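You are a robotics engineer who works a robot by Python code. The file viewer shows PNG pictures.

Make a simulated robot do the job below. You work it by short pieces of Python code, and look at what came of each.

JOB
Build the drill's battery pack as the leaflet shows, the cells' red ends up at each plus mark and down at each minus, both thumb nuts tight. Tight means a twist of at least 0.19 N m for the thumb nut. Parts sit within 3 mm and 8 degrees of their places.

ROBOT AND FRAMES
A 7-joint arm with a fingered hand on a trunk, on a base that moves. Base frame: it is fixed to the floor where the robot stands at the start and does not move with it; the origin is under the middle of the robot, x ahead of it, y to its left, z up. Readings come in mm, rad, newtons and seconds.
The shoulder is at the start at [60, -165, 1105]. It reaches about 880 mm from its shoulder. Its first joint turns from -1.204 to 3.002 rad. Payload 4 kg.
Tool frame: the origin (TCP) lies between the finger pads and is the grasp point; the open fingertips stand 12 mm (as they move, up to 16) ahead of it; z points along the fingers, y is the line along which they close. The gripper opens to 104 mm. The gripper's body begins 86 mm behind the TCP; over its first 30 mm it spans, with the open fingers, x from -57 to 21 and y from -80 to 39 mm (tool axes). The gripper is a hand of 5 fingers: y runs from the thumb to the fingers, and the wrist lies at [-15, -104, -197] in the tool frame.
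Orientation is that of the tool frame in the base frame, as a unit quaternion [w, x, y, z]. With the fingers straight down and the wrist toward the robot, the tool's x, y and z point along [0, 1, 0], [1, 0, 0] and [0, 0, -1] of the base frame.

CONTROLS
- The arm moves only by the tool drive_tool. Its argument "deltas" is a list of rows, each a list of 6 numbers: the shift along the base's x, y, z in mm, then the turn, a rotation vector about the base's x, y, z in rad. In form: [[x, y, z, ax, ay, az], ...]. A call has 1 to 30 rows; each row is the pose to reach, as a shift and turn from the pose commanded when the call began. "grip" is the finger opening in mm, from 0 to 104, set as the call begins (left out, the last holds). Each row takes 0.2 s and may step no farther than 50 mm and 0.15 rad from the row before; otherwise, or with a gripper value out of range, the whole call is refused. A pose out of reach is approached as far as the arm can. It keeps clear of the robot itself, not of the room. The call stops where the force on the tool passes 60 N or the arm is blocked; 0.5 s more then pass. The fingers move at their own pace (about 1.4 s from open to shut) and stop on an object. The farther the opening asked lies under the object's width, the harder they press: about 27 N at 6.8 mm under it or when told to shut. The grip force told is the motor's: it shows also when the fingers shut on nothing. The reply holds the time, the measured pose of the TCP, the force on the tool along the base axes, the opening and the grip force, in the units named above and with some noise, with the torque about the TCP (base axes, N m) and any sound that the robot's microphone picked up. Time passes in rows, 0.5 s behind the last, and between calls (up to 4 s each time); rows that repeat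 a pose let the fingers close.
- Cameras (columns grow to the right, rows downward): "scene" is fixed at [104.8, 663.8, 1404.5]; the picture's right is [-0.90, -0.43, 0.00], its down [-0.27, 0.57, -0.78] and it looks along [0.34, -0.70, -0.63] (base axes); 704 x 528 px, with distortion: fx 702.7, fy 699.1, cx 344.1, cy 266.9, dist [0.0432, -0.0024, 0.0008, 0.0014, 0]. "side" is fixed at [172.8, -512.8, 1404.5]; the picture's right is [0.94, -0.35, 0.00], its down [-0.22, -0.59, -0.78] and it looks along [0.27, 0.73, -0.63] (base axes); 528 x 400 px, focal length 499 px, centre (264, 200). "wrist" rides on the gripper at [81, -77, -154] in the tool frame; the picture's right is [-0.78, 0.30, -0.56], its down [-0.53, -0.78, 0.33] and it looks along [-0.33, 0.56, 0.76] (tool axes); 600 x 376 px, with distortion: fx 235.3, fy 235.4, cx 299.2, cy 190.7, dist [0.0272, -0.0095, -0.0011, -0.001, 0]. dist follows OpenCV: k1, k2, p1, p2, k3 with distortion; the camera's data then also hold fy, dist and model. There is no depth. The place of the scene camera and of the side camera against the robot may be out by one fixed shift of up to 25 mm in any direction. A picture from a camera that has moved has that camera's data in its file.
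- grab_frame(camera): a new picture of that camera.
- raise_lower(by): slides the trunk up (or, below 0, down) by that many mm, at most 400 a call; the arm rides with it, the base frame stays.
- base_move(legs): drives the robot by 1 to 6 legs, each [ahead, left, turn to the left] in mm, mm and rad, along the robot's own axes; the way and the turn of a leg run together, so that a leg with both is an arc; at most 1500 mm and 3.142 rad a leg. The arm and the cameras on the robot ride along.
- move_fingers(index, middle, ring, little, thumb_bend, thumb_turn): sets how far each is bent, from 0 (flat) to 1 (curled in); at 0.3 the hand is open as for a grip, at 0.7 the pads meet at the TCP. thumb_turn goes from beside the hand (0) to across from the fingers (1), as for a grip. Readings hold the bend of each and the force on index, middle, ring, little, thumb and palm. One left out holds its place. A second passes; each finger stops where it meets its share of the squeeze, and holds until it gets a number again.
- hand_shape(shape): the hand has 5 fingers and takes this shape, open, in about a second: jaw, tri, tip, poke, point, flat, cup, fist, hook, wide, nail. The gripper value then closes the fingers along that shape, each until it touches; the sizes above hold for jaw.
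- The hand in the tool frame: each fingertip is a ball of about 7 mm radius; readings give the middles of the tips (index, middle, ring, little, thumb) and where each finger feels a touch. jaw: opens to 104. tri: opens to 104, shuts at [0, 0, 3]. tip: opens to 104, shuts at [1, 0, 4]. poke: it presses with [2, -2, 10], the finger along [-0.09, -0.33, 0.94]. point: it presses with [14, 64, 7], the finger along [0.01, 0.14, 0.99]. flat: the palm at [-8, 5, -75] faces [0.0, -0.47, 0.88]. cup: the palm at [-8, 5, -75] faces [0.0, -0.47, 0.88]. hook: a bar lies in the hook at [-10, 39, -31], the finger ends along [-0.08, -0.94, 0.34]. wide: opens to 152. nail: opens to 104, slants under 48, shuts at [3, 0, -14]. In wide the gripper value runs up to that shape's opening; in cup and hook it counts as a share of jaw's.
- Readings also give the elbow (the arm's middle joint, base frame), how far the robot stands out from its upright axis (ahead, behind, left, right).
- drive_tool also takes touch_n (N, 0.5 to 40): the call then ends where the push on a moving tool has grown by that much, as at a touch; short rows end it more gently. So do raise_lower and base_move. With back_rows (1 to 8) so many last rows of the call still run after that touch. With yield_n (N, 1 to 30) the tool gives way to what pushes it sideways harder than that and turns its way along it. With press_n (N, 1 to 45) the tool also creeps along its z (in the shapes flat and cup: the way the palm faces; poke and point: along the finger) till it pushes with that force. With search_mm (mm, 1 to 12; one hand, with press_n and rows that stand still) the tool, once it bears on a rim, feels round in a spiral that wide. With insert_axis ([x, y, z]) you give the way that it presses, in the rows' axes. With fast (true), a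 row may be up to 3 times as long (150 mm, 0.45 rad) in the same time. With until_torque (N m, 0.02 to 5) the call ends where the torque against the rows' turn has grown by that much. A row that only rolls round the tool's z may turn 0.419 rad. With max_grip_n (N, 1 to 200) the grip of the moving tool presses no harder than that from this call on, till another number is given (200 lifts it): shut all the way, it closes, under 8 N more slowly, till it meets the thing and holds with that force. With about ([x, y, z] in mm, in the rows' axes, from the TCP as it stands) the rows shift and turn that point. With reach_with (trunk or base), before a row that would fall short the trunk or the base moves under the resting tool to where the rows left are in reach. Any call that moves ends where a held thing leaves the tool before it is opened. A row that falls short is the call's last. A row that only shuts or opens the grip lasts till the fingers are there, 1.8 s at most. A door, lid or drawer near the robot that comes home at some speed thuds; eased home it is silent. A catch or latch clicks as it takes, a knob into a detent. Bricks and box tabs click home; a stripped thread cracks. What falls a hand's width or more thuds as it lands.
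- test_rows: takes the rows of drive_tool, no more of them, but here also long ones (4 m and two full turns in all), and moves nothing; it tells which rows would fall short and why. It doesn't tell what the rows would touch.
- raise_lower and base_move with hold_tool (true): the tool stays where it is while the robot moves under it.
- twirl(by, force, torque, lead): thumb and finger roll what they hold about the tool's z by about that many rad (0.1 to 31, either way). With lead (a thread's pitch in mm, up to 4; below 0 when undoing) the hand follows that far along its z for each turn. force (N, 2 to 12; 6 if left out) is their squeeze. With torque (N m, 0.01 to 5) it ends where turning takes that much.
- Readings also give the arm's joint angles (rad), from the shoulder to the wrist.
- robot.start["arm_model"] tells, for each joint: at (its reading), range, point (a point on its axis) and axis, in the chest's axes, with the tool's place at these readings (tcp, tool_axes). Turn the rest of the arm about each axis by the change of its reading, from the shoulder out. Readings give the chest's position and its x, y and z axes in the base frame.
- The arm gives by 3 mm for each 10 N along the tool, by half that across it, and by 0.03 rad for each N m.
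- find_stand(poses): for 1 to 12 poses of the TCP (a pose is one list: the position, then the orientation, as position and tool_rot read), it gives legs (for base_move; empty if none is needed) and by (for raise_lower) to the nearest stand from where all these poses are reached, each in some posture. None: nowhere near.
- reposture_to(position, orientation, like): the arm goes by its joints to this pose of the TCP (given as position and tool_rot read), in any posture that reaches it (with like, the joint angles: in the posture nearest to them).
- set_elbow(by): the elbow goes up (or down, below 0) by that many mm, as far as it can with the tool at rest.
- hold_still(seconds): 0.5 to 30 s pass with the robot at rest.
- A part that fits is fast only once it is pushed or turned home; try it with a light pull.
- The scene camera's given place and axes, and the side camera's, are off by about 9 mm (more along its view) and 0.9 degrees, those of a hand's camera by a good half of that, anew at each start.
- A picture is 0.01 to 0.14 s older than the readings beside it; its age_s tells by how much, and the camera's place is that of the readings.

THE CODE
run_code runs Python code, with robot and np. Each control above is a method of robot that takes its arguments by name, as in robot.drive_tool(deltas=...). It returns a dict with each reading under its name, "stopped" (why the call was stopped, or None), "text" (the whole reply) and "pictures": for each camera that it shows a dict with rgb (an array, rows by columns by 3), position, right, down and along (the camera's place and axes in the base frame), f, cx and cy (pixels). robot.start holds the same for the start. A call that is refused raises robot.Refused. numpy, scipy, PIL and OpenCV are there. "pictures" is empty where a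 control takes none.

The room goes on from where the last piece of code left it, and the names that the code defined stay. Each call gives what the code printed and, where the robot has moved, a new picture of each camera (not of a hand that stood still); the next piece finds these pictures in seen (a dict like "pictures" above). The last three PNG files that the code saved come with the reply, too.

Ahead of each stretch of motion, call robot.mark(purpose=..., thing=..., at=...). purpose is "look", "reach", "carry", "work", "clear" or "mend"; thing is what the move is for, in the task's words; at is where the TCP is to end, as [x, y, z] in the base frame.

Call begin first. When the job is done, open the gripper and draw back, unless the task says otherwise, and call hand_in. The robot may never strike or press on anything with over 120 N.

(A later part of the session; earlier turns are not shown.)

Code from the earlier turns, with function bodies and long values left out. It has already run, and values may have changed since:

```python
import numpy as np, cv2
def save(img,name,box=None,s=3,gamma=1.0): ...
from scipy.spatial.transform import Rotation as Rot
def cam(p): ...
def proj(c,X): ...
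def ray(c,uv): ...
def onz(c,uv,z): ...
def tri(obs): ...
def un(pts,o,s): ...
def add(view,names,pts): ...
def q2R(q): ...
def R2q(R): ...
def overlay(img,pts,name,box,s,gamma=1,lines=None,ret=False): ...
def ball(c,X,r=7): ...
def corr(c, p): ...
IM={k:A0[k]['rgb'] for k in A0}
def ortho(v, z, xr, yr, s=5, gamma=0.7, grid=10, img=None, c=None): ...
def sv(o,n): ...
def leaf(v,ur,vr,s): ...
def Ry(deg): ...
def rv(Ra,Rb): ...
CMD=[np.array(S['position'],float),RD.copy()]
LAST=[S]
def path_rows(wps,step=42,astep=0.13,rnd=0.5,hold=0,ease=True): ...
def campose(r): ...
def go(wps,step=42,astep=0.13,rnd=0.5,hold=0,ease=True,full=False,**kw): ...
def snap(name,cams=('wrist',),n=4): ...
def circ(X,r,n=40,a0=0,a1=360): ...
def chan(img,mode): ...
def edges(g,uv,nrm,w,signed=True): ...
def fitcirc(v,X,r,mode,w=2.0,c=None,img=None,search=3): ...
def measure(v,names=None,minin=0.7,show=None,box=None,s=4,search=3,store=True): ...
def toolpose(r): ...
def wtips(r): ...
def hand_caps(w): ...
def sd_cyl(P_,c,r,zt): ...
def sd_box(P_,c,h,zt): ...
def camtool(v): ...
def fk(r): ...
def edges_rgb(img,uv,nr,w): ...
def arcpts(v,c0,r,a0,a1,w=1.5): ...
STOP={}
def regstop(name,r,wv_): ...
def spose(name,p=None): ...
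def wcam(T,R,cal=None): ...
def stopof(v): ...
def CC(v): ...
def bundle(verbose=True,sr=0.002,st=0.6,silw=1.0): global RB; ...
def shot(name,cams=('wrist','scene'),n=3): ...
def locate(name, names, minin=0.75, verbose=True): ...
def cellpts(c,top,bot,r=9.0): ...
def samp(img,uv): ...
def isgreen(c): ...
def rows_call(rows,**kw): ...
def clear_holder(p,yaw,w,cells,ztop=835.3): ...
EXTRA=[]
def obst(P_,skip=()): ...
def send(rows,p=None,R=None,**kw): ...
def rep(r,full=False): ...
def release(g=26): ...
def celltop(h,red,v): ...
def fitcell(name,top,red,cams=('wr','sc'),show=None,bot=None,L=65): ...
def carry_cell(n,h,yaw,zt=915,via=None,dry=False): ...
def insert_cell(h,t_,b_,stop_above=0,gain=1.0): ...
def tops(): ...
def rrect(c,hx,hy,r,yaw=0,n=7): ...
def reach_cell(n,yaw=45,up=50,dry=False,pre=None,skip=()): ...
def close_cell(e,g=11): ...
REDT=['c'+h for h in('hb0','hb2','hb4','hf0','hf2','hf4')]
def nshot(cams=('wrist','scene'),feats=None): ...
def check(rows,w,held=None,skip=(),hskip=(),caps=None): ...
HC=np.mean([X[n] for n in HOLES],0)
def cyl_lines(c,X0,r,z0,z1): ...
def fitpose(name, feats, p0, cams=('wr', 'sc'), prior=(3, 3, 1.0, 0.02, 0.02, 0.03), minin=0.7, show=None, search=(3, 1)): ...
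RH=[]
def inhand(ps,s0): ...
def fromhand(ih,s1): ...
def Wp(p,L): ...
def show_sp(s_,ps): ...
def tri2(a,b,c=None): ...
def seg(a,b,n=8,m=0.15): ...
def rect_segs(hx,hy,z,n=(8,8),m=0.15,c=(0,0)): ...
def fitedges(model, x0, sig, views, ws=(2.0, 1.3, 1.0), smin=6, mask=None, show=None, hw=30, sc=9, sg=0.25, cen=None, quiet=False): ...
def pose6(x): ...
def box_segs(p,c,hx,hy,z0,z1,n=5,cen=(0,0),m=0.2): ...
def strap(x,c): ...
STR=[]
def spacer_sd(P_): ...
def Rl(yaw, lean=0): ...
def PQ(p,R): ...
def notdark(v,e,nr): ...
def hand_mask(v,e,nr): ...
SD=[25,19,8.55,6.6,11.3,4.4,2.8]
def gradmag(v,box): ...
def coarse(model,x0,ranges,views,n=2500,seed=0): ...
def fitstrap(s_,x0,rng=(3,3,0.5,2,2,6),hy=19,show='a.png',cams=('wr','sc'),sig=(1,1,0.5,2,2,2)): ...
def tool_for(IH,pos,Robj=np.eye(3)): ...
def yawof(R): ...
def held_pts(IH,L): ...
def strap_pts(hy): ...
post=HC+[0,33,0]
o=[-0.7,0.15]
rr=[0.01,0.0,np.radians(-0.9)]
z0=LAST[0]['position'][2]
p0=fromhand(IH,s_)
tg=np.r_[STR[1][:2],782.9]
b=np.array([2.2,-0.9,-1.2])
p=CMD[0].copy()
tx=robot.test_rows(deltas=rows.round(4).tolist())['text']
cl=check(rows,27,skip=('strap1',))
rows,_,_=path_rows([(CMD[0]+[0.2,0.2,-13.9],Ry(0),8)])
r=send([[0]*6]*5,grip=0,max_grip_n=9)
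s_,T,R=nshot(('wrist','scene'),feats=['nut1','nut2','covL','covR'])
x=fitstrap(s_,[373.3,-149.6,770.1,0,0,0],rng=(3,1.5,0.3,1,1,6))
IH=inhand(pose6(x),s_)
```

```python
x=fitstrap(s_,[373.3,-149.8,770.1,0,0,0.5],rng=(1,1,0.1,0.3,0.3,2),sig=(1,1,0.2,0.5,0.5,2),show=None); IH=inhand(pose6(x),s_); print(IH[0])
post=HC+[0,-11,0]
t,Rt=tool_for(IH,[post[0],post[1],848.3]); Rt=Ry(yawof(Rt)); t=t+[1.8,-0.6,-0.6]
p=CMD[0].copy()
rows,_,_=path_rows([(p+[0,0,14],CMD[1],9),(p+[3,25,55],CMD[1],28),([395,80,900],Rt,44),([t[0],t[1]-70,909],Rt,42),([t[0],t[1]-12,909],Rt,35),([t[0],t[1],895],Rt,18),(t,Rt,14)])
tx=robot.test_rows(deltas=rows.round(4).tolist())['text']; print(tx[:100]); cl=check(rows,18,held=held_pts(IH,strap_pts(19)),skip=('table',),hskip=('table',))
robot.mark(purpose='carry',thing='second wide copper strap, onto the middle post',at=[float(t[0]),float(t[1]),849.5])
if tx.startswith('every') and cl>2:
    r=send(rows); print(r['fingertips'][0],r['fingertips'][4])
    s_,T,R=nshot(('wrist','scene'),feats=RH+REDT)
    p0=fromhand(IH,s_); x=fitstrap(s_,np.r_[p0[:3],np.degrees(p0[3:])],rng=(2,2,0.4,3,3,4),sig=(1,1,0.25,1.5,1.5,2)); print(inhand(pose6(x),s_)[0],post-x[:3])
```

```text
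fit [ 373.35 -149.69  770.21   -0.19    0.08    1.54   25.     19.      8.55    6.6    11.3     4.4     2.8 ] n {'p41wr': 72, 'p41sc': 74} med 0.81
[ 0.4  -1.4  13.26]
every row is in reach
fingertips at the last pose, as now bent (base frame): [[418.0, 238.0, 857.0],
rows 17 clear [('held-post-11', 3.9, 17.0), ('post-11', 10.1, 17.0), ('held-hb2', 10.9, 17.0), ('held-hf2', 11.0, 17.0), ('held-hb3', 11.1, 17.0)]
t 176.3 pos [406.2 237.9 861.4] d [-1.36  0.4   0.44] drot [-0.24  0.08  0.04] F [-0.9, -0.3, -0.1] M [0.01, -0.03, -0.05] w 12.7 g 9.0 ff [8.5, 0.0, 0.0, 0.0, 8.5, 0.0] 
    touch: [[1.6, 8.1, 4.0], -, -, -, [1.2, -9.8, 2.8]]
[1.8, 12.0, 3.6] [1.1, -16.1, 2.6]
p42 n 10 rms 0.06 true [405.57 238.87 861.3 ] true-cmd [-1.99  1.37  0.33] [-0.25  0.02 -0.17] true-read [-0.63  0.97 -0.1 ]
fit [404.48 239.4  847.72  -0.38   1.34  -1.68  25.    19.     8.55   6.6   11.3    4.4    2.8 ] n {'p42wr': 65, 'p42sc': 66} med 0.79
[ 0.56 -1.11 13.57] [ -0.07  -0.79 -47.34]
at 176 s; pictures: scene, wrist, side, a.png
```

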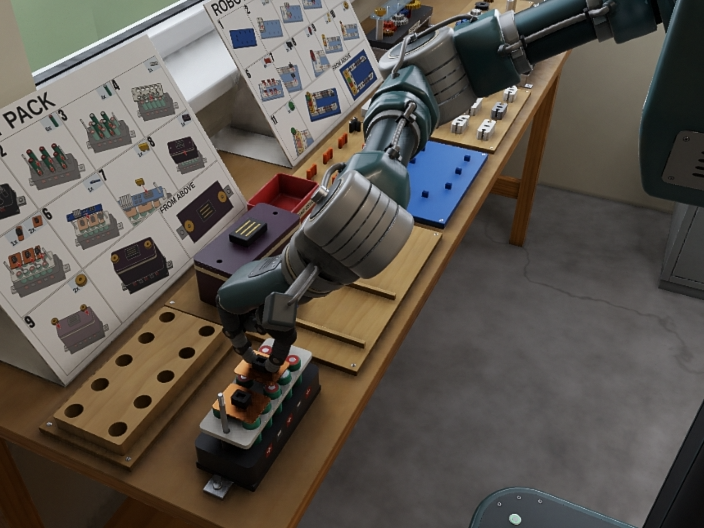

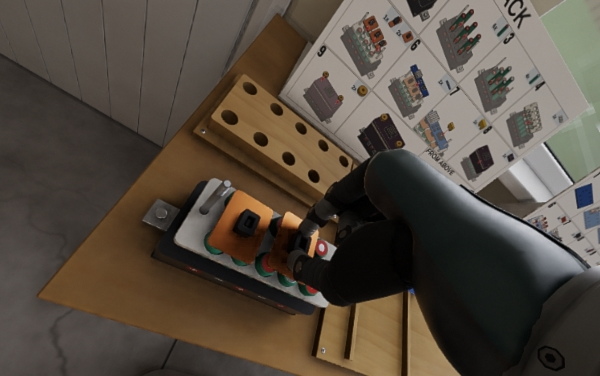

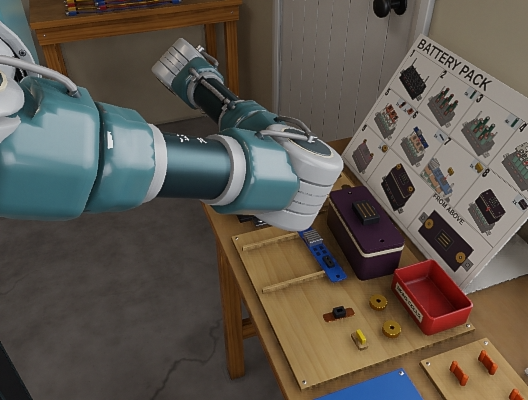

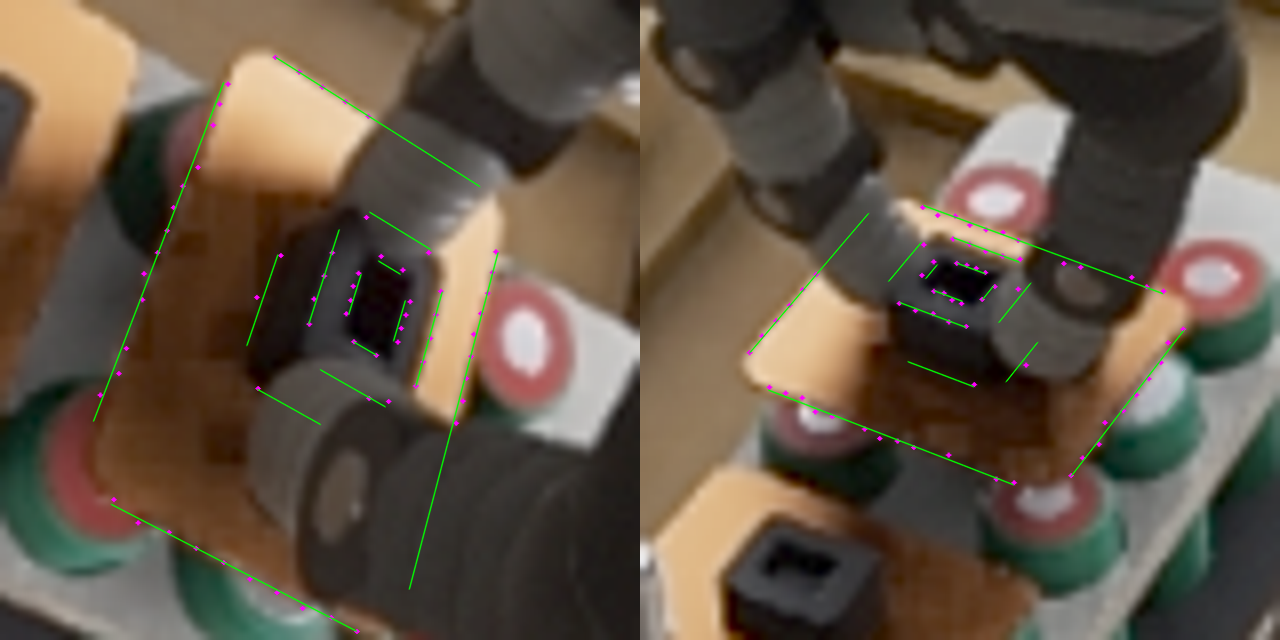

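```python
o=[-0.1,-0.8]; rr=[0.004,-0.008,np.radians(1.4)]
rows=np.array([[*o,-z,*rr] for z in(0.7,2,3.2,4.5,6,7.5,9,10.5,12,12.8)])
z0=LAST[0]['position'][2]; r=send(rows,touch_n=6); print('went',z0-r['position'][2],r['fingertips'][0],r['fingertips'][4])
IH=inhand(pose6(x),s_)
s_,T,R=nshot(('wrist','scene'),feats=RH+REDT)
p0=fromhand(IH,s_); x=fitstrap(s_,np.r_[p0[:3],np.degrees(p0[3:])],rng=(2,2,1,3,3,4)); print(inhand(pose6(x),s_)[0],post-x[:3])
```

```text
t 178.6 pos [406.3 236.9 849. ] d [-1.16  0.2   0.84] drot [-0.07 -0.19 -0.07] F [-0.1, 0.4, 0.3] M [-0.03, -0.04, -0.02] w 12.7 g 9.4 ff [8.7, 0.0, 0.1, 0.0, 9.0, 0.1] 
    touch: [[0.2, 7.4, 3.9], -, -, -, [0.2, -9.9, 2.7]]
went 12.399999999999977 [1.8, 12.0, 3.6] [0.9, -16.7, 3.2]
p43 n 10 rms 0.07 true [405.1  237.98 849.52] true-cmd [-2.36  1.27  1.36] [-0.02 -0.17 -0.24] true-read [-1.2   1.08  0.52]
fit [404.66 238.21 836.12  -0.25  -0.67  -0.31  25.    19.     8.55   6.6   11.3    4.4    2.8 ] n {'p43wr': 63, 'p43sc': 69} med 0.78
[ 0.18 -0.59 13.4 ] [ -0.25   0.41 -35.73]
at 179 s; pictures: scene, wrist, side, a.png
```

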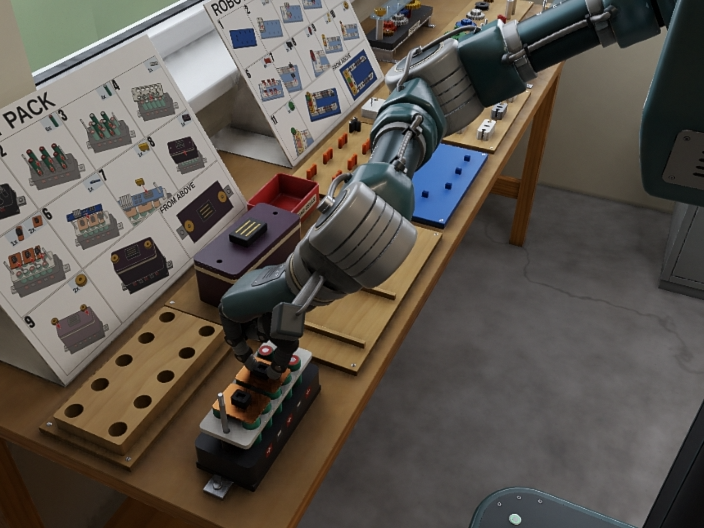

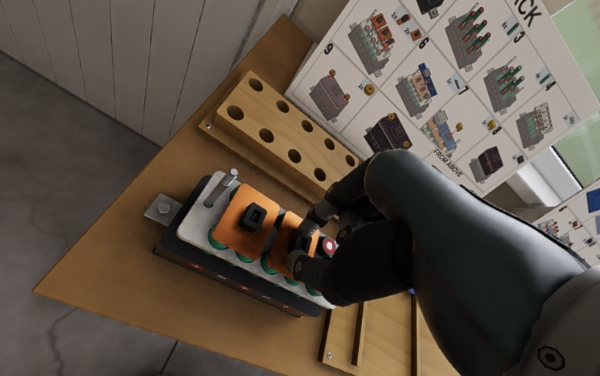

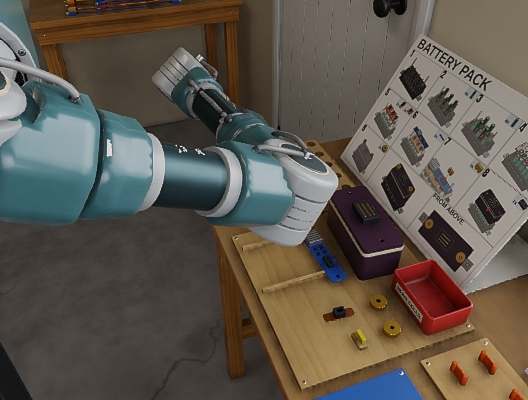

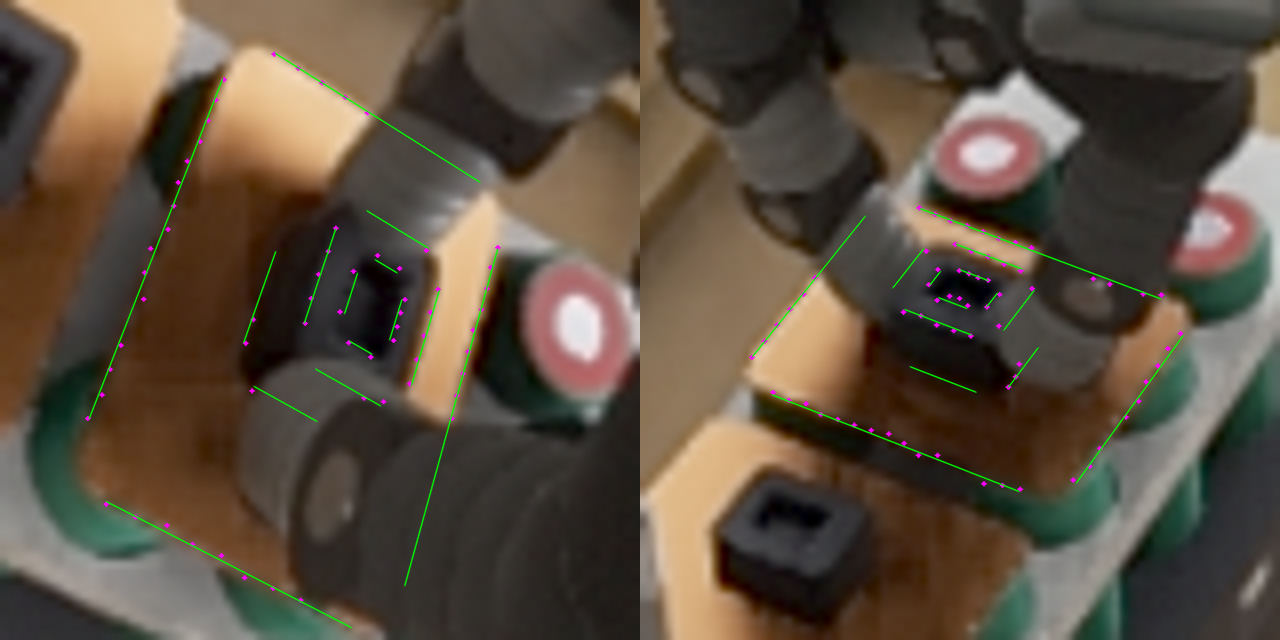

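```python
EXTRA.append(('strap2',lambda P_:np.minimum(sd_box(P_,HC[:2]+[0,-11],np.array([25,19]),837.1),sd_box(P_,HC[:2]+[0,-11],np.array([8.6,6.7]),848.4))))
for ln in(0,15,20,25,30):
    pts,rad=hand_caps(27); d=obst(pts@Rl(0,ln).T+[HC[0]+1,HC[1]-43.5,849.5]); print(ln,{k:round(float((v-rad).min()),1) for k,v in d.items() if (v-rad).min()<12})
robot.mark(purpose='clear',thing='second wide strap in its place',at=[float(v) for v in CMD[0]+[0,0,2]])
r=send([[0,0,0.5],[0,0,2],[0,0,2]],grip=27)
Rg=Rl(STR[2][5],24); tg=np.r_[STR[2][:2]+[0,0.8],783.3]; b=np.array([2.0,-0.7,0])
robot.mark(purpose='reach',thing='narrow copper strap',at=[float(v) for v in tg])
p=CMD[0].copy()
rows,_,_=path_rows([(p+[0,0,16],CMD[1],12),([p[0],p[1]-2,902],CMD[1],25),([p[0]+5,140,905],Rl(-1,6),42),(tg+b+[0,35,55],Rg,45),(tg+b+[0,0,30],Rg,22),(tg+b+[0,0,16],Rg,12)])
tx=robot.test_rows(deltas=rows.round(4).tolist())['text']; print(tx[:200]); cl=check(rows,27,skip=('strap2',))
if tx.startswith('every') and cl>1:
    r=send(rows); print(r['fingertips'][0],r['fingertips'][4])
    s_,T,R=nshot(('wrist','scene'),feats=['nut1','nut2','covL','covR'])
    SD2=list(SD); SD2[1]=8
    x=fitedges(strap,np.r_[STR[2][:6],SD2],[2,2,0.2,0,0,2,0,0,0,0,0,0,0],[s_+'wr'],show='a.png',hw=45,sc=7); print(np.r_[x[:2],770.1]-T)
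    fitedges(strap,np.r_[HC[0],HC[1]-11,836.5,0,0,0,SD],[1,1,1,1,1,2,0,0,0,0,0,0,0],[s_+'sc'],show='b.png',hw=45,sc=7)
```

```text
0 {'sR': 0.2, 'post-44': 7.0, 'hb4': 3.4, 'hf4': 2.7, 'hb3': 8.6, 'hf3': 8.8, 'strap2': 8.0}
15 {'sR': 5.7, 'post-44': 7.1, 'hb4': 3.3, 'hf4': 3.0, 'hb3': 9.2, 'hf3': 9.5, 'strap2': 8.6}
20 {'sR': 8.2, 'post-44': 7.1, 'hb4': 3.3, 'hf4': 3.1, 'hb3': 9.4, 'hf3': 9.8, 'strap2': 8.9}
25 {'sR': 10.9, 'post-44': 7.2, 'hb4': 3.3, 'hf4': 3.2, 'hb3': 9.7, 'hf3': 10.1, 'strap2': 9.0}
30 {'post-44': 7.2, 'hb4': 3.3, 'hf4': 3.4, 'hb3': 9.9, 'hf3': 10.3, 'strap2': 8.9}
t 181.2 pos [405.4 237.6 851.1] d [-2.06  0.9   0.94] drot [-0.07 -0.19 -0.07] F [-0.5, 0.1, 0.3] M [-0.01, 0.0, 0.01] w 29.7 g 0.1 ff [0.0, 0.0, 0.1, 0.0, 0.1, 0.0] 
every row is in reach
fingertips at the last pose, as now bent (base frame): [[465.0, -94.0, 796.0], [440.0, -80.0, 847.0], [437.0, -92.0, 860.0], [435.0, -100.0, 871.0], [422.0, -92.0, 797.0]]
rows 14 clear [('hf3', 3.2, 0.0), ('hf2', 3.9, 0.0), ('hb3', 4.4, 0.0), ('hb2', 4.7, 0.0), ('post-11', 7.1, 0.0)]
t 184.5 pos [442.4 -93.9 799.4] d [-2.58 -2.    0.1 ] drot [-0.08  0.03  0.11] F [-0.2, 0.3, -0.3] M [-0.01, -0.02, 0.01] w 29.7 g 0.2 ff [0.0, 0.0, 0.0, 0.1, 0.0, 0.0] 
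[0.0, 21.2, 4.2] [0.4, -21.7, 3.0]
p44 n 3 rms 0.13 true [442.25 -91.53 799.87] true-cmd [-2.73  0.36  0.57] [-0.05 -0.05  0.1 ] true-read [-0.15  2.37  0.47]
fit [443.01 -91.74 769.81   0.     0.    -3.11  25.     8.     8.55   6.6   11.3    4.4    2.8 ] n {'p44wr': 67} med 0.62
[  0.76  -0.21 -29.77]
fit [404.78 237.92 836.1    0.08  -0.45  -0.08  25.    19.     8.55   6.6   11.3    4.4    2.8 ] n {'p44sc': 93} med 0.71
at 184 s; pictures: scene, wrist, side, a.png, b.png
```

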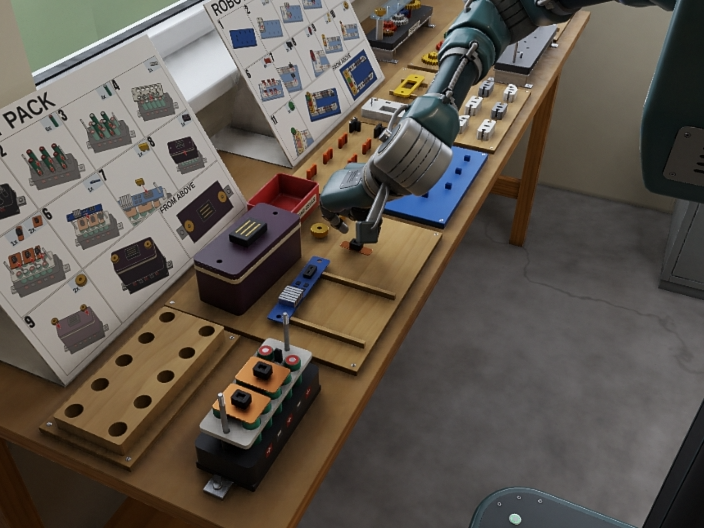

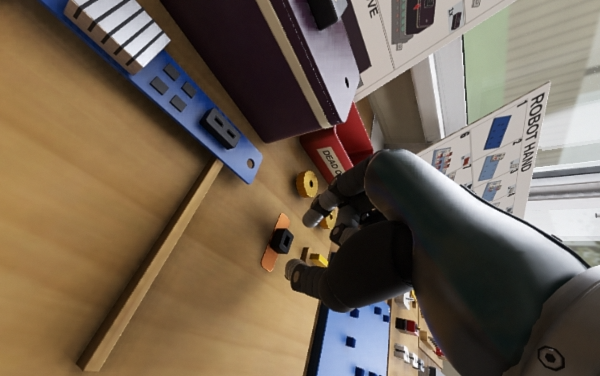

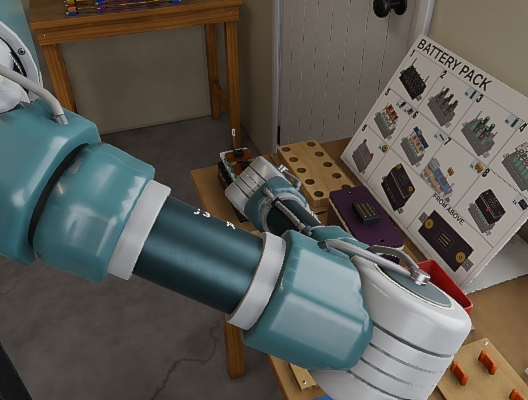

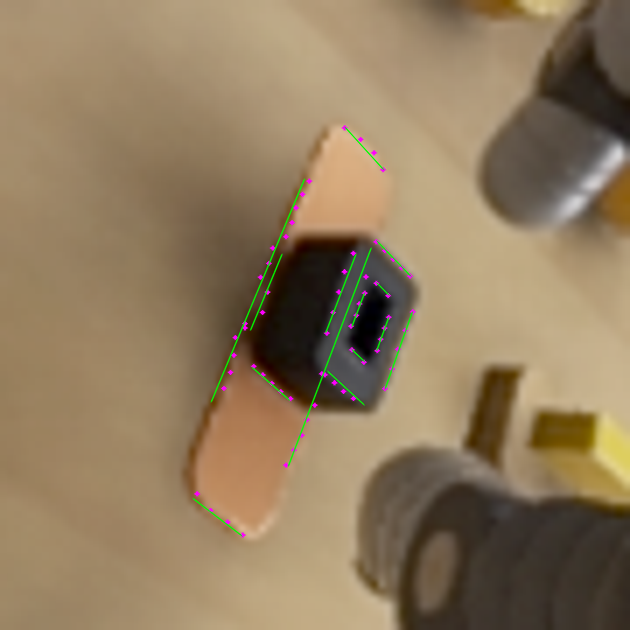

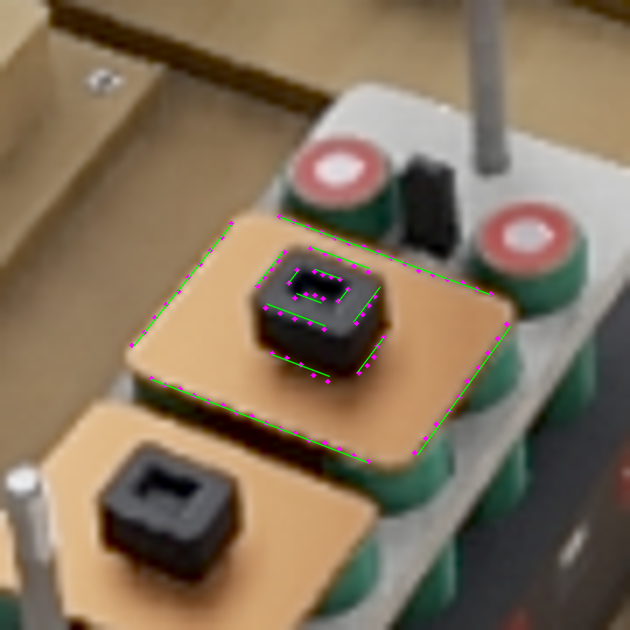

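```python
rows,_,_=path_rows([(CMD[0]+[1.0,0.5,-16.7],Rg,8)]); r=send(rows)
r=send([[0]*6]*4,grip=0,max_grip_n=9); print(r['fingertips'][0],r['fingertips'][4])
s_,T,R=nshot(('wrist','scene'),feats=['nut1','nut2','covL','covR'])
x=fitstrap(s_,[442.8,-91.8,770.0,0,0,-3],rng=(2,1.5,0.2,0.5,0.5,5),hy=8,sig=(1,1,0.2,0.7,0.7,2)); IH=inhand(pose6(x),s_); print(IH[0],x[:3]-T)
```

```text
t 185.8 pos [443.6 -91.9 782.3] d [-2.38 -0.5  -0.3 ] drot [-0.    0.11  0.09] F [-0.7, -0.2, 0.3] M [-0.02, 0.01, -0.01] w 29.6 g 4.9 ff [0.4, 0.0, 0.1, 0.0, 0.9, 0.0] 
    touch: [-, -, -, -, [3.0, -25.4, 11.6]]
t 186.6 pos [443.5 -92.  781.9] d [-2.48 -0.6  -0.7 ] drot [-0.    0.11  0.09] F [0.4, 0.5, -0.2] M [0.01, 0.01, 0.02] w 24.1 g 5.9 ff [1.9, 0.1, 0.0, 0.1, 2.0, 0.0] STOP
    mean force: [-0.37, 0.07, 0.63]
    touch: [[1.0, 9.4, 2.1], -, -, -, [0.6, -7.9, 2.5]]
    stopped in row 1: the held thing left the tool; the commanded pose is now the measured one
[1.2, 15.2, 2.0] [0.4, -14.7, 2.2]
p45 n 2 rms 0.07 true [443.52 -90.98 782.87] true-cmd [-2.46  0.42  0.27] [-0.07  0.03  0.06] true-read [0.02 1.02 0.97]
fit [444.66 -91.38 770.17   0.67   1.11  -4.46  25.     8.     8.55   6.6   11.3    4.4    2.8 ] n {'p45wr': 58, 'p45sc': 46} med 0.91
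[ 4.86  1.16 11.74] [  1.14  -0.4  -12.7 ]
at 187 s; pictures: scene, wrist, side, a.png
```

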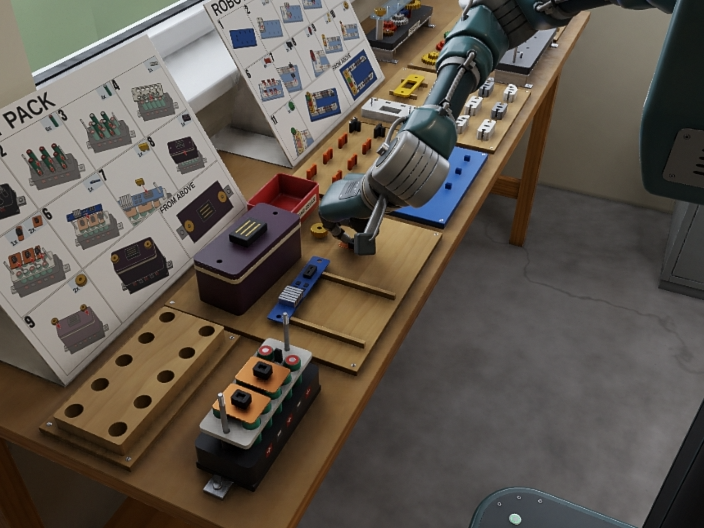

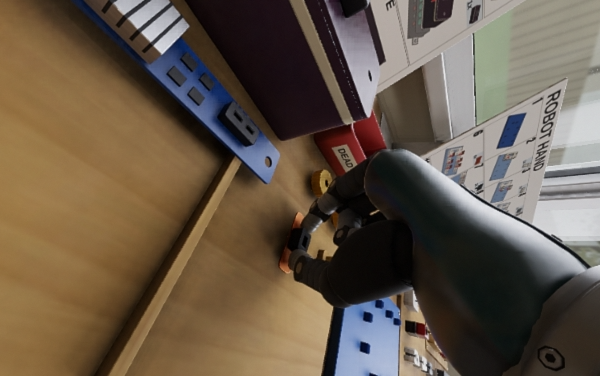

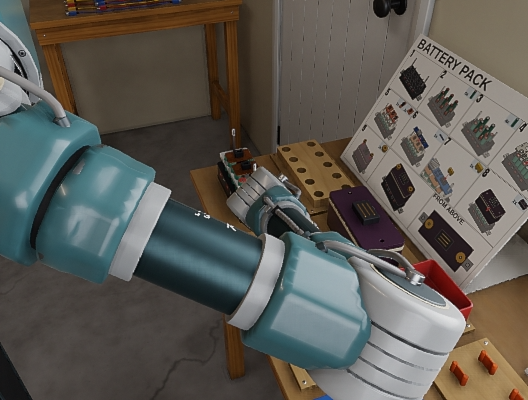

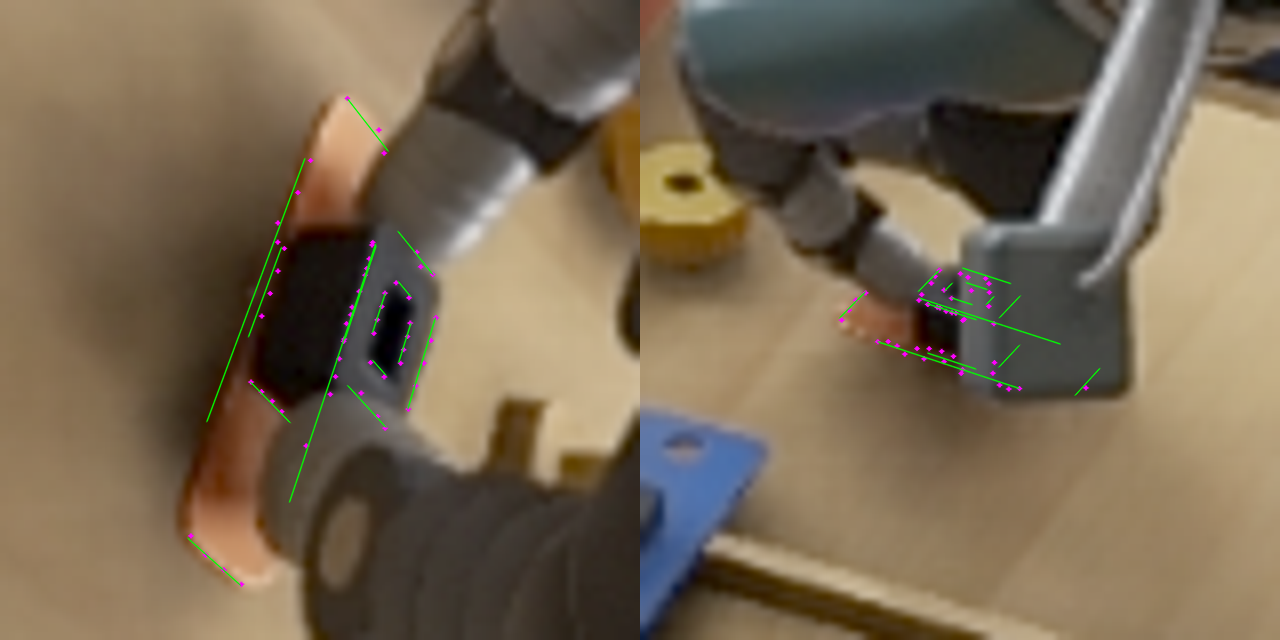

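```python
CMD[0]=np.array(r['position'],float)+[0,0,0]
r=send([[0,0,-0.3]]*4,grip=0,max_grip_n=9); print(r['fingertips'][0],r['fingertips'][4],r['bend'])
s_,T,R=nshot(('wrist','scene'),feats=['nut1','nut2','covL','covR'])
x=fitstrap(s_,[443.5,-91.6,770.0,0,0,-3.5],rng=(3,1.5,0.2,0.5,0.5,5),hy=8,sig=(1,1,0.2,0.7,0.7,2),cams=('wr',)); IH=inhand(pose6(x),s_); print(IH[0],x[:3]-T)
```

```text
t 187.9 pos [443.5 -91.8 782.3] d [0.  0.2 0.7] drot [-0.1  -0.14  0.06] F [0.0, -0.4, 1.2] M [0.0, -0.01, 0.0] w 16.8 g 6.8 ff [5.0, 0.0, 0.1, 0.0, 5.0, 0.0] 
    mean force: [0.04, 0.13, 0.76]
    touch: [[0.5, 10.1, 3.1], -, -, -, [0.1, -7.9, 3.4]]
[-0.1, 15.1, 4.3] [0.3, -14.0, 3.4] [0.64, 1.0, 1.0, 1.0, 0.64, 1.0]
p46 n 2 rms 0.02 true [444.32 -91.11 782.77] true-cmd [0.82 0.89 1.17] [ 0.   -0.14  0.03] true-read [0.82 0.69 0.47]
fit [445.62 -92.45 769.8   -0.37   0.02   0.8   25.     8.     8.55   6.6   11.3    4.4    2.8 ] n {'p46wr': 60} med 0.71
[ 4.11  1.33 12.38] [  1.3   -1.34 -12.97]
at 188 s; pictures: scene, wrist, side, a.png
```

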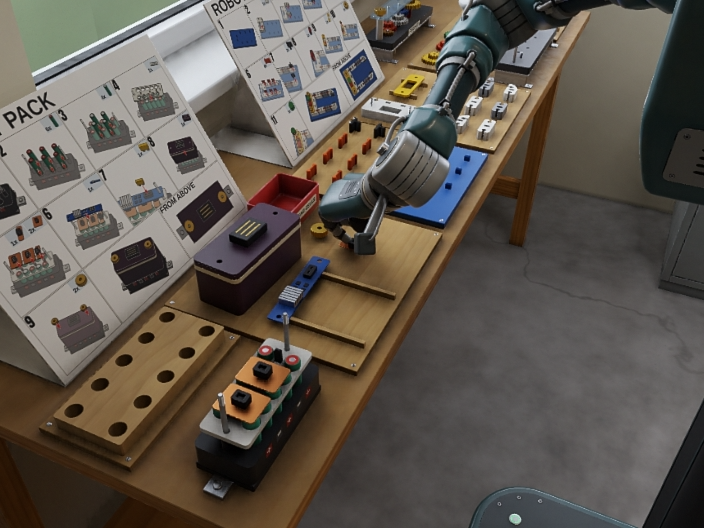

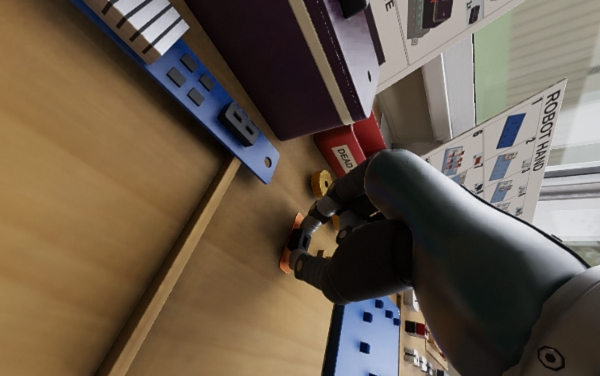

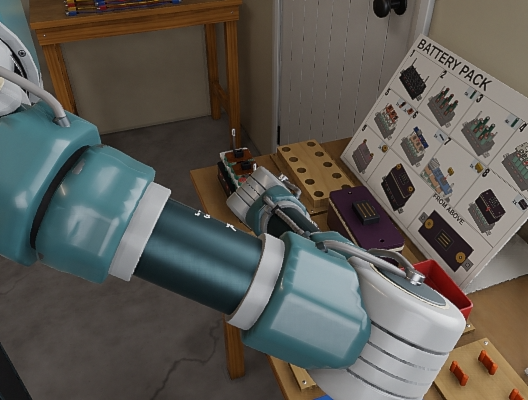

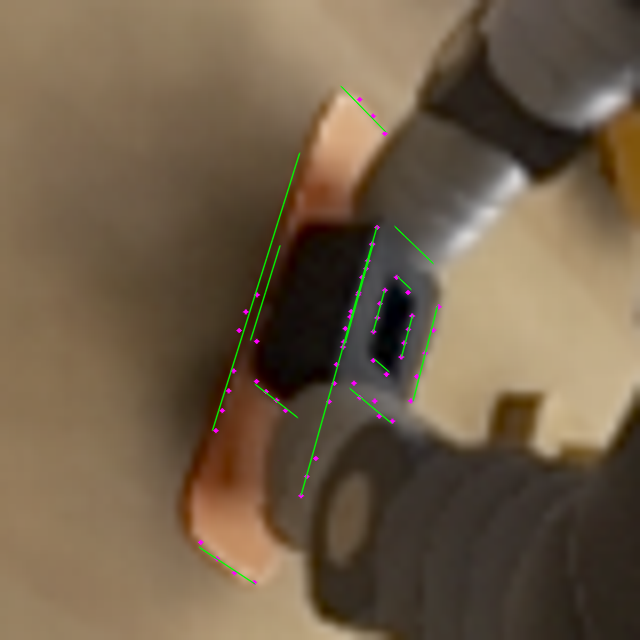

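```python
def hand_occ(s_,w=18):
    T,R=spose(s_); pts,rad=hand_caps(w); pts=pts.copy(); ft=np.array(STOP[s_]['r']['fingertips'])
    h=w/2+6.5; di=ft[0]-[1,h,3.3]; dt=ft[4]-[-0.6,-h,3]
    pts[:16]+=di; pts[24:40]+=dt
    pts=np.vstack([pts,[[81,-77,-160]],np.linspace([0,10,-85],[-10,-70,-150],5)]); rad=np.r_[rad+0.5,24,[30]*5]
    return pts@R.T+T,rad
def vis_sph(c,P_,S_,rad,iswrist):
    d=P_-c['t']; L=np.linalg.norm(d,axis=1); d=d/L[:,None]; q=S_-c['t']
    t=d@q.T; dist2=(q**2).sum(1)[None]-t*t
    hit=(dist2<rad[None]**2)&(t<L[:,None]-0.6*rad[None])&(t>0)
    if iswrist: hit[:,-6:]=False
    return ~hit.any(1)
def vis_box(c,P_,p,lo,hi):
    Rb=Rot.from_rotvec(p[3:]).as_matrix(); o=(c['t']-p[:3])@Rb; e=(P_-p[:3])@Rb; d=e-o
    t1=(np.array(lo)-o)/d; t2=(np.array(hi)-o)/d; tn=np.minimum(t1,t2).max(1); tf=np.maximum(t1,t2).min(1)
    return ~((tn<tf)&(tn<1-0.8/np.linalg.norm(d,axis=1)))
def fitstrap2(s_,x0,hy=8,cams=('wr','sc'),sig=(1,1,0.25,1.5,1.5,3),show='a.png',ws=(2,1.4,1.0,0.9)):
    d=list(SD); d[1]=hy; x=np.r_[x0[:6],d]; vs=[s_+k for k in cams]; S_,rad=hand_occ(s_); M={}
    for v in vs:
        c=CC(v); P_=np.vstack(strap(x,c)); M[v]=vis_sph(c,P_,S_,rad,v.endswith('wr'))&vis_box(c,P_,pose6(x),[-9,-6.4,0],[9,6.4,11.1])
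    return fitedges(strap,x,np.r_[sig,np.zeros(7)],vs,ws=ws,show=show,hw=40,sc=8,mask=lambda v,e,nr:M[v])
x=fitstrap2(s_,[445.4,-92,770.0,0,0,-3],sig=(1,1,0.2,0.5,0.5,3),cams=('wr',),show='b.png'); IH=inhand(pose6(x),s_); print(IH[0],x[:3]-T)
post=HC+[0,-44,0]
t,Rt=tool_for(IH,[post[0],post[1],848.5]); print(yawof(Rt)); Rt=Rl(yawof(Rt),24); t=t+[1.2,-0.8,-0.6]
p=CMD[0].copy()
rows,_,_=path_rows([(p+[0,0,14],CMD[1],9),(p+[-3,20,55],CMD[1],28),([415,70,900],Rt,44),([t[0],t[1]-60,908],Rt,42),([t[0],t[1]-10,908],Rt,30),([t[0],t[1],897],Rt,15),(t,Rt,14)])
tx=robot.test_rows(deltas=rows.round(4).tolist())['text']; print(tx[:100]); cl=check(rows,18,held=held_pts(IH,strap_pts(8)),skip=('table',),hskip=('table',))
robot.mark(purpose='carry',thing='narrow copper strap, onto the right post',at=[float(t[0]),float(t[1]),849.5])
if tx.startswith('every') and cl>2:
    r=send(rows); print(r['fingertips'][0],r['fingertips'][4])
    s_,T,R=nshot(('wrist','scene','side'),feats=RH+REDT)
    p0=fromhand(IH,s_); x=fitstrap2(s_,np.r_[p0[:3],np.degrees(p0[3:])]); print(inhand(pose6(x),s_)[0],post-x[:3])
```

```text
fit [445.44 -92.34 769.93  -0.25  -0.41  -5.99  25.     8.     8.55   6.6   11.3    4.4    2.8 ] n {'p46wr': 41} med 0.66
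[ 4.15  1.14 12.21] [  1.12  -1.23 -12.84]
3.345214806069163
every row is in reach
fingertips at the last pose, as now bent (base frame): [[421.0, 206.0, 858.0],
rows 15 clear [('held-post-44', 4.1, 15.0), ('held-sR', 5.6, 11.6), ('post-44', 10.1, 15.0), ('held-hf4', 11.2, 15.0), ('held-hb4', 11.3, 15.0)]
t 191.4 pos [405.6 207.1 861.2] d [1.14 1.23 0.44] drot [-0.23 -0.22 -0.07] F [0.0, 0.1, -0.2] M [0.01, 0.02, 0.05] w 15.7 g 8.8 ff [7.7, 0.1, 0.0, 0.0, 7.6, 0.1] 
    touch: [[0.8, 10.0, 3.5], -, -, -, [0.3, -7.6, 3.6]]
[0.3, 14.2, 2.8] [0.3, -14.0, 3.4]
p47 n 11 rms 0.07 true [405.08 208.3  862.08] true-cmd [0.62 2.43 1.33] [-0.17 -0.15 -0.25] true-read [-0.52  1.2   0.88]
fit [405.89 208.08 849.    -1.    -0.37   4.65  25.     8.     8.55   6.6   11.3    4.4    2.8 ] n {'p47wr': 48, 'p47sc': 27} med 0.75
[ 5.12  0.76 12.05] [ -1.48  -2.47 -48.61]
at 191 s; pictures: scene, wrist, side, b.png, a.png
```

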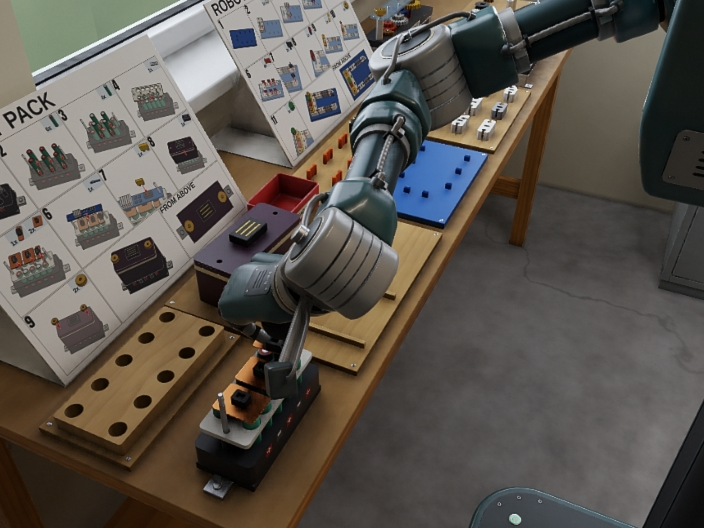

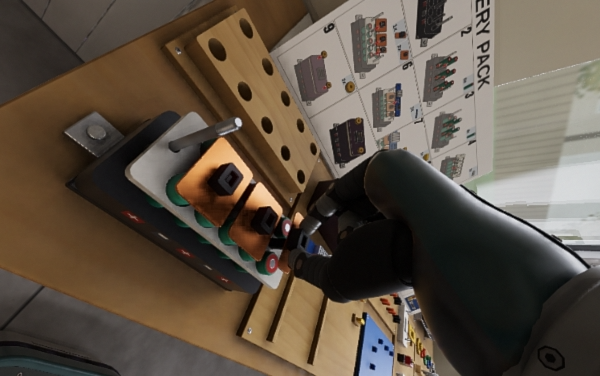

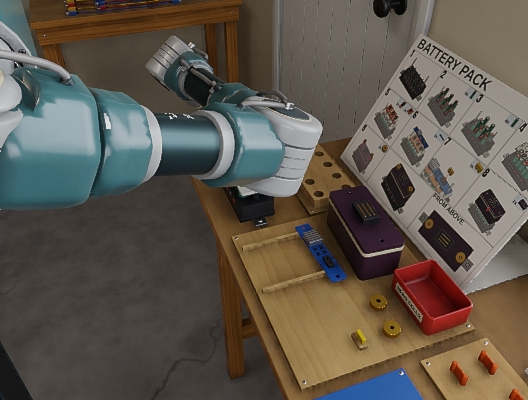

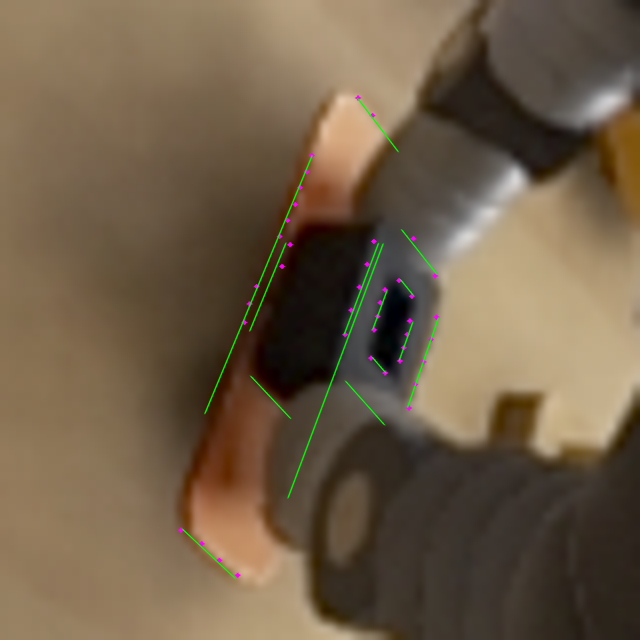

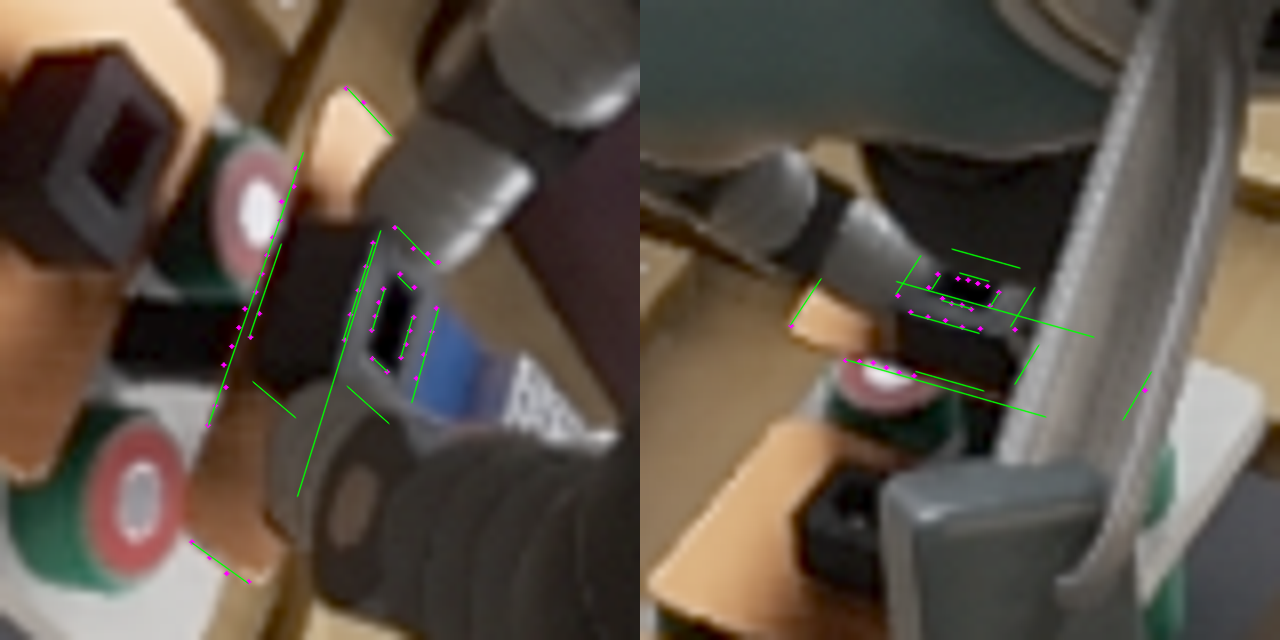

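```python
def strap_lines(x,c):
    p=pose6(x); hx,hy,ax,ay,h,bx,by=x[6:13]
    L=[rrect([0,0,0],hx,hy,3),rrect([0,0,h],ax,ay,0.5),rrect([0,0,h],bx,by,0.1)]
    return [proj(c,Wp(p,l)) for l in L]
bx=(268,205,328,280)
a=[overlay(IM[v],None,None,bx,10,0.5,None,ret=True) for v in('p46wr','p47wr')]
sv(np.hstack(a),'a.png')
xa=np.r_[445.44,-92.34,769.93,0,0,-3.5,SD2]; IHa=inhand(pose6(xa),'p46'); p1=fromhand(IHa,'p47'); xb=np.r_[p1[:3],np.degrees(p1[3:]),SD2]; print(xb[:6])
a=[overlay(IM[v],None,None,bx,10,0.5,strap_lines(xx,CC(v)),ret=True) for v,xx in(('p46wr',xa),('p47wr',xb))]
c=CC('p47sc'); m_=proj(c,xb[:3])[0].astype(int)
a.append(overlay(IM['p47sc'],None,None,(m_[0]-30,m_[1]-40,m_[0]+20,m_[1]+35),10,0.5,strap_lines(xb,c),ret=True))
sv(np.hstack(a),'b.png')
```

```text
[406.32 207.15 849.25  -0.18  -0.01   2.25]
at 191 s; pictures: a.png, b.png
```

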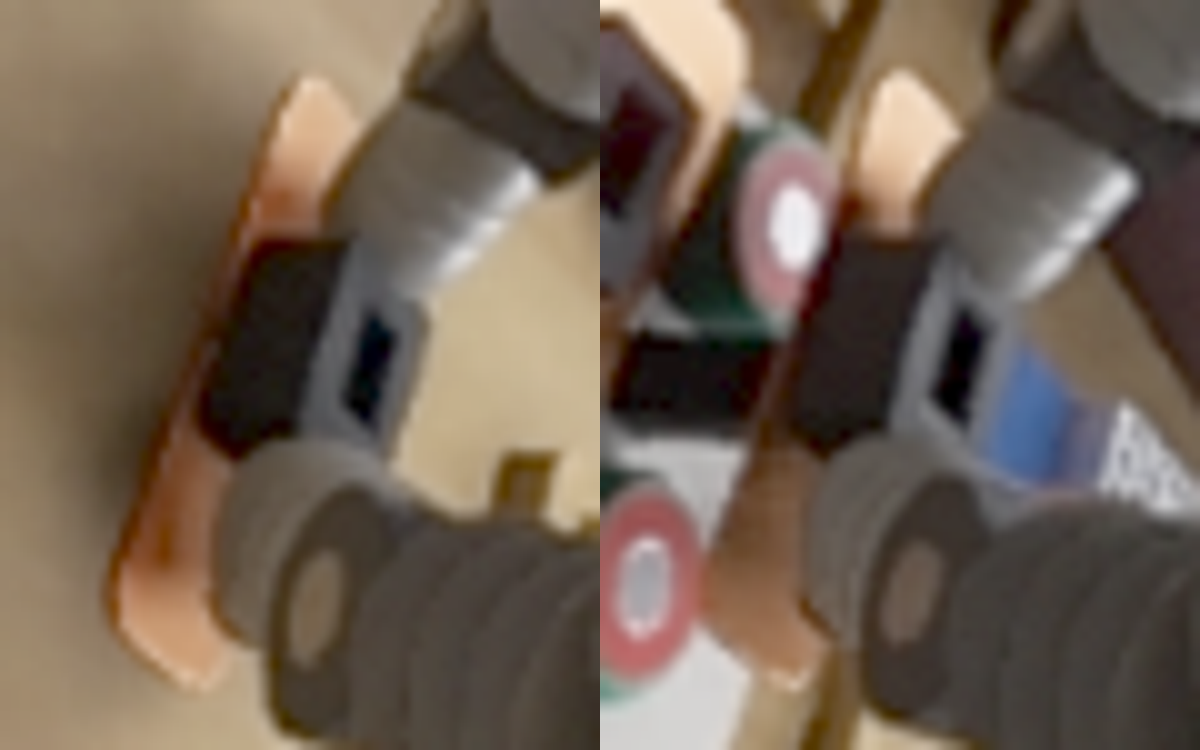

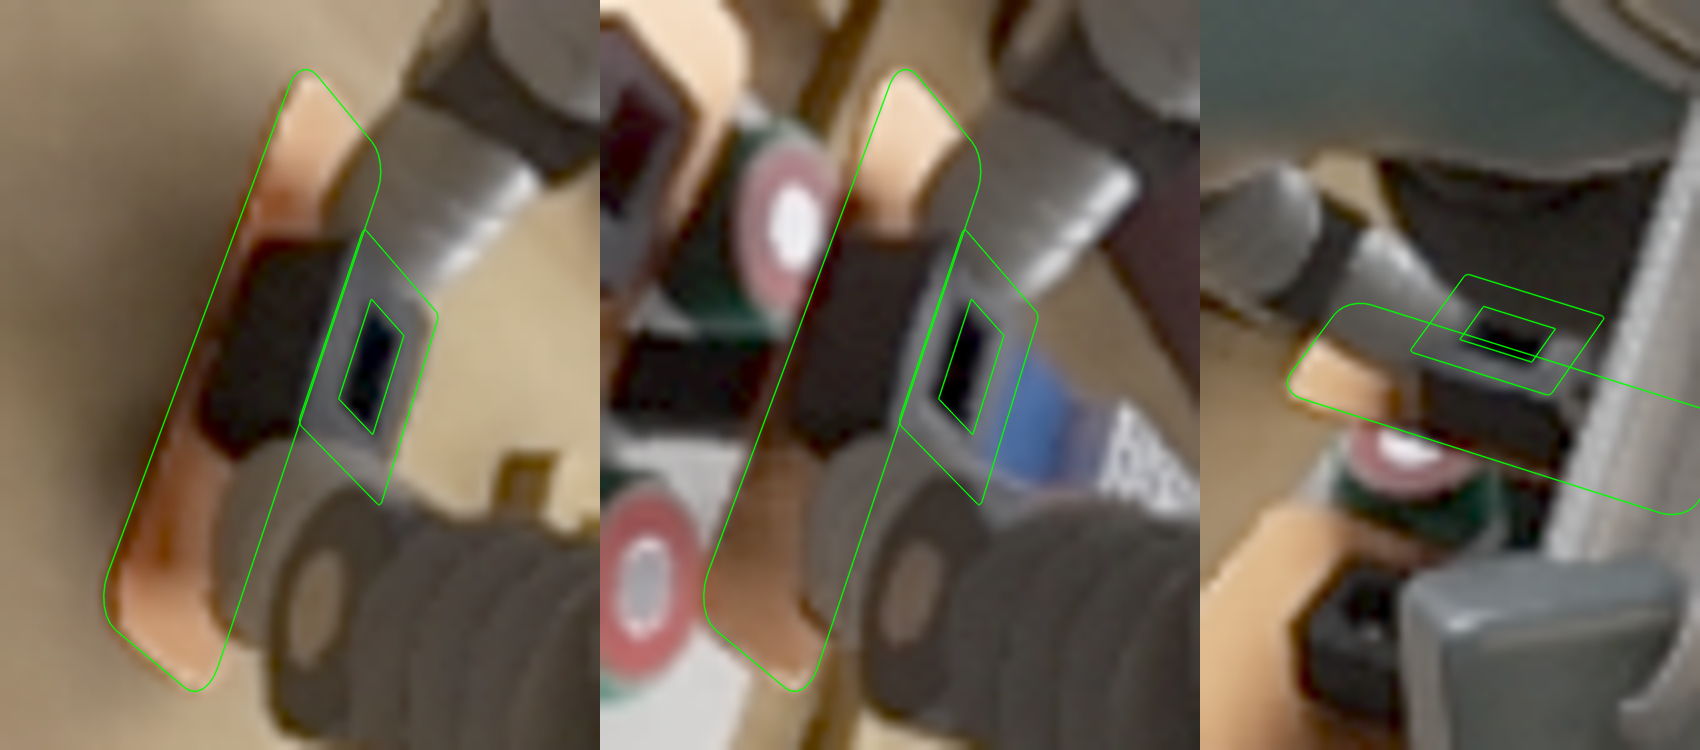

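```python
o=[-1.6,-2.1]; rr=[0,0,np.radians(-3.0)]
rows=np.array([[*o,-z,*rr] for z in(0.3,1.5,3,4.3,5.6,7,8.5,10,11.5,13,13.8)])
z0=LAST[0]['position'][2]; r=send(rows,touch_n=5); print('went',z0-r['position'][2],r['fingertips'][0],r['fingertips'][4])
IH=inhand(pose6(np.r_[405.95,207.8,848.9,0,0,3]),'p47')
s_,T,R=nshot(('wrist','scene'),feats=RH+REDT)
p1=fromhand(IH,s_); xb=np.r_[p1[:3],np.degrees(p1[3:]),SD2]; print(xb[:6],post-xb[:3])
c=CC(s_+'sc'); m_=proj(c,xb[:3])[0].astype(int)
sv(np.hstack([overlay(IM[s_+'wr'],None,None,(258,205,328,280),10,0.5,strap_lines(xb,CC(s_+'wr')),ret=True),overlay(IM[s_+'sc'],None,None,(m_[0]-30,m_[1]-40,m_[0]+20,m_[1]+35),10,0.5,strap_lines(xb,c),ret=True)]),'b.png')
```

```text
t 193.8 pos [404.7 205.3 848.4] d [1.84 1.53 1.44] drot [-0.16  0.08  0.05] F [-0.4, 0.0, 2.5] M [0.02, 0.0, 0.05] w 15.7 g 9.2 ff [7.9, 0.1, 0.1, 0.0, 9.2, 0.0] 
    touch: [[1.3, 10.3, 3.2], -, -, -, [1.4, -9.7, 3.7]]
went 12.800000000000068 [0.3, 14.2, 2.8] [0.3, -14.0, 3.4]
p48 n 9 rms 0.06 true [403.26 206.11 849.69] true-cmd [0.41 2.35 2.73] [-0.14 -0.02 -0.05] true-read [-1.44  0.81  1.29]
[404.08 205.58 836.5    0.03   0.12   0.2 ] [  0.32   0.04 -36.12]
at 194 s; pictures: scene, wrist, side, b.png
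```

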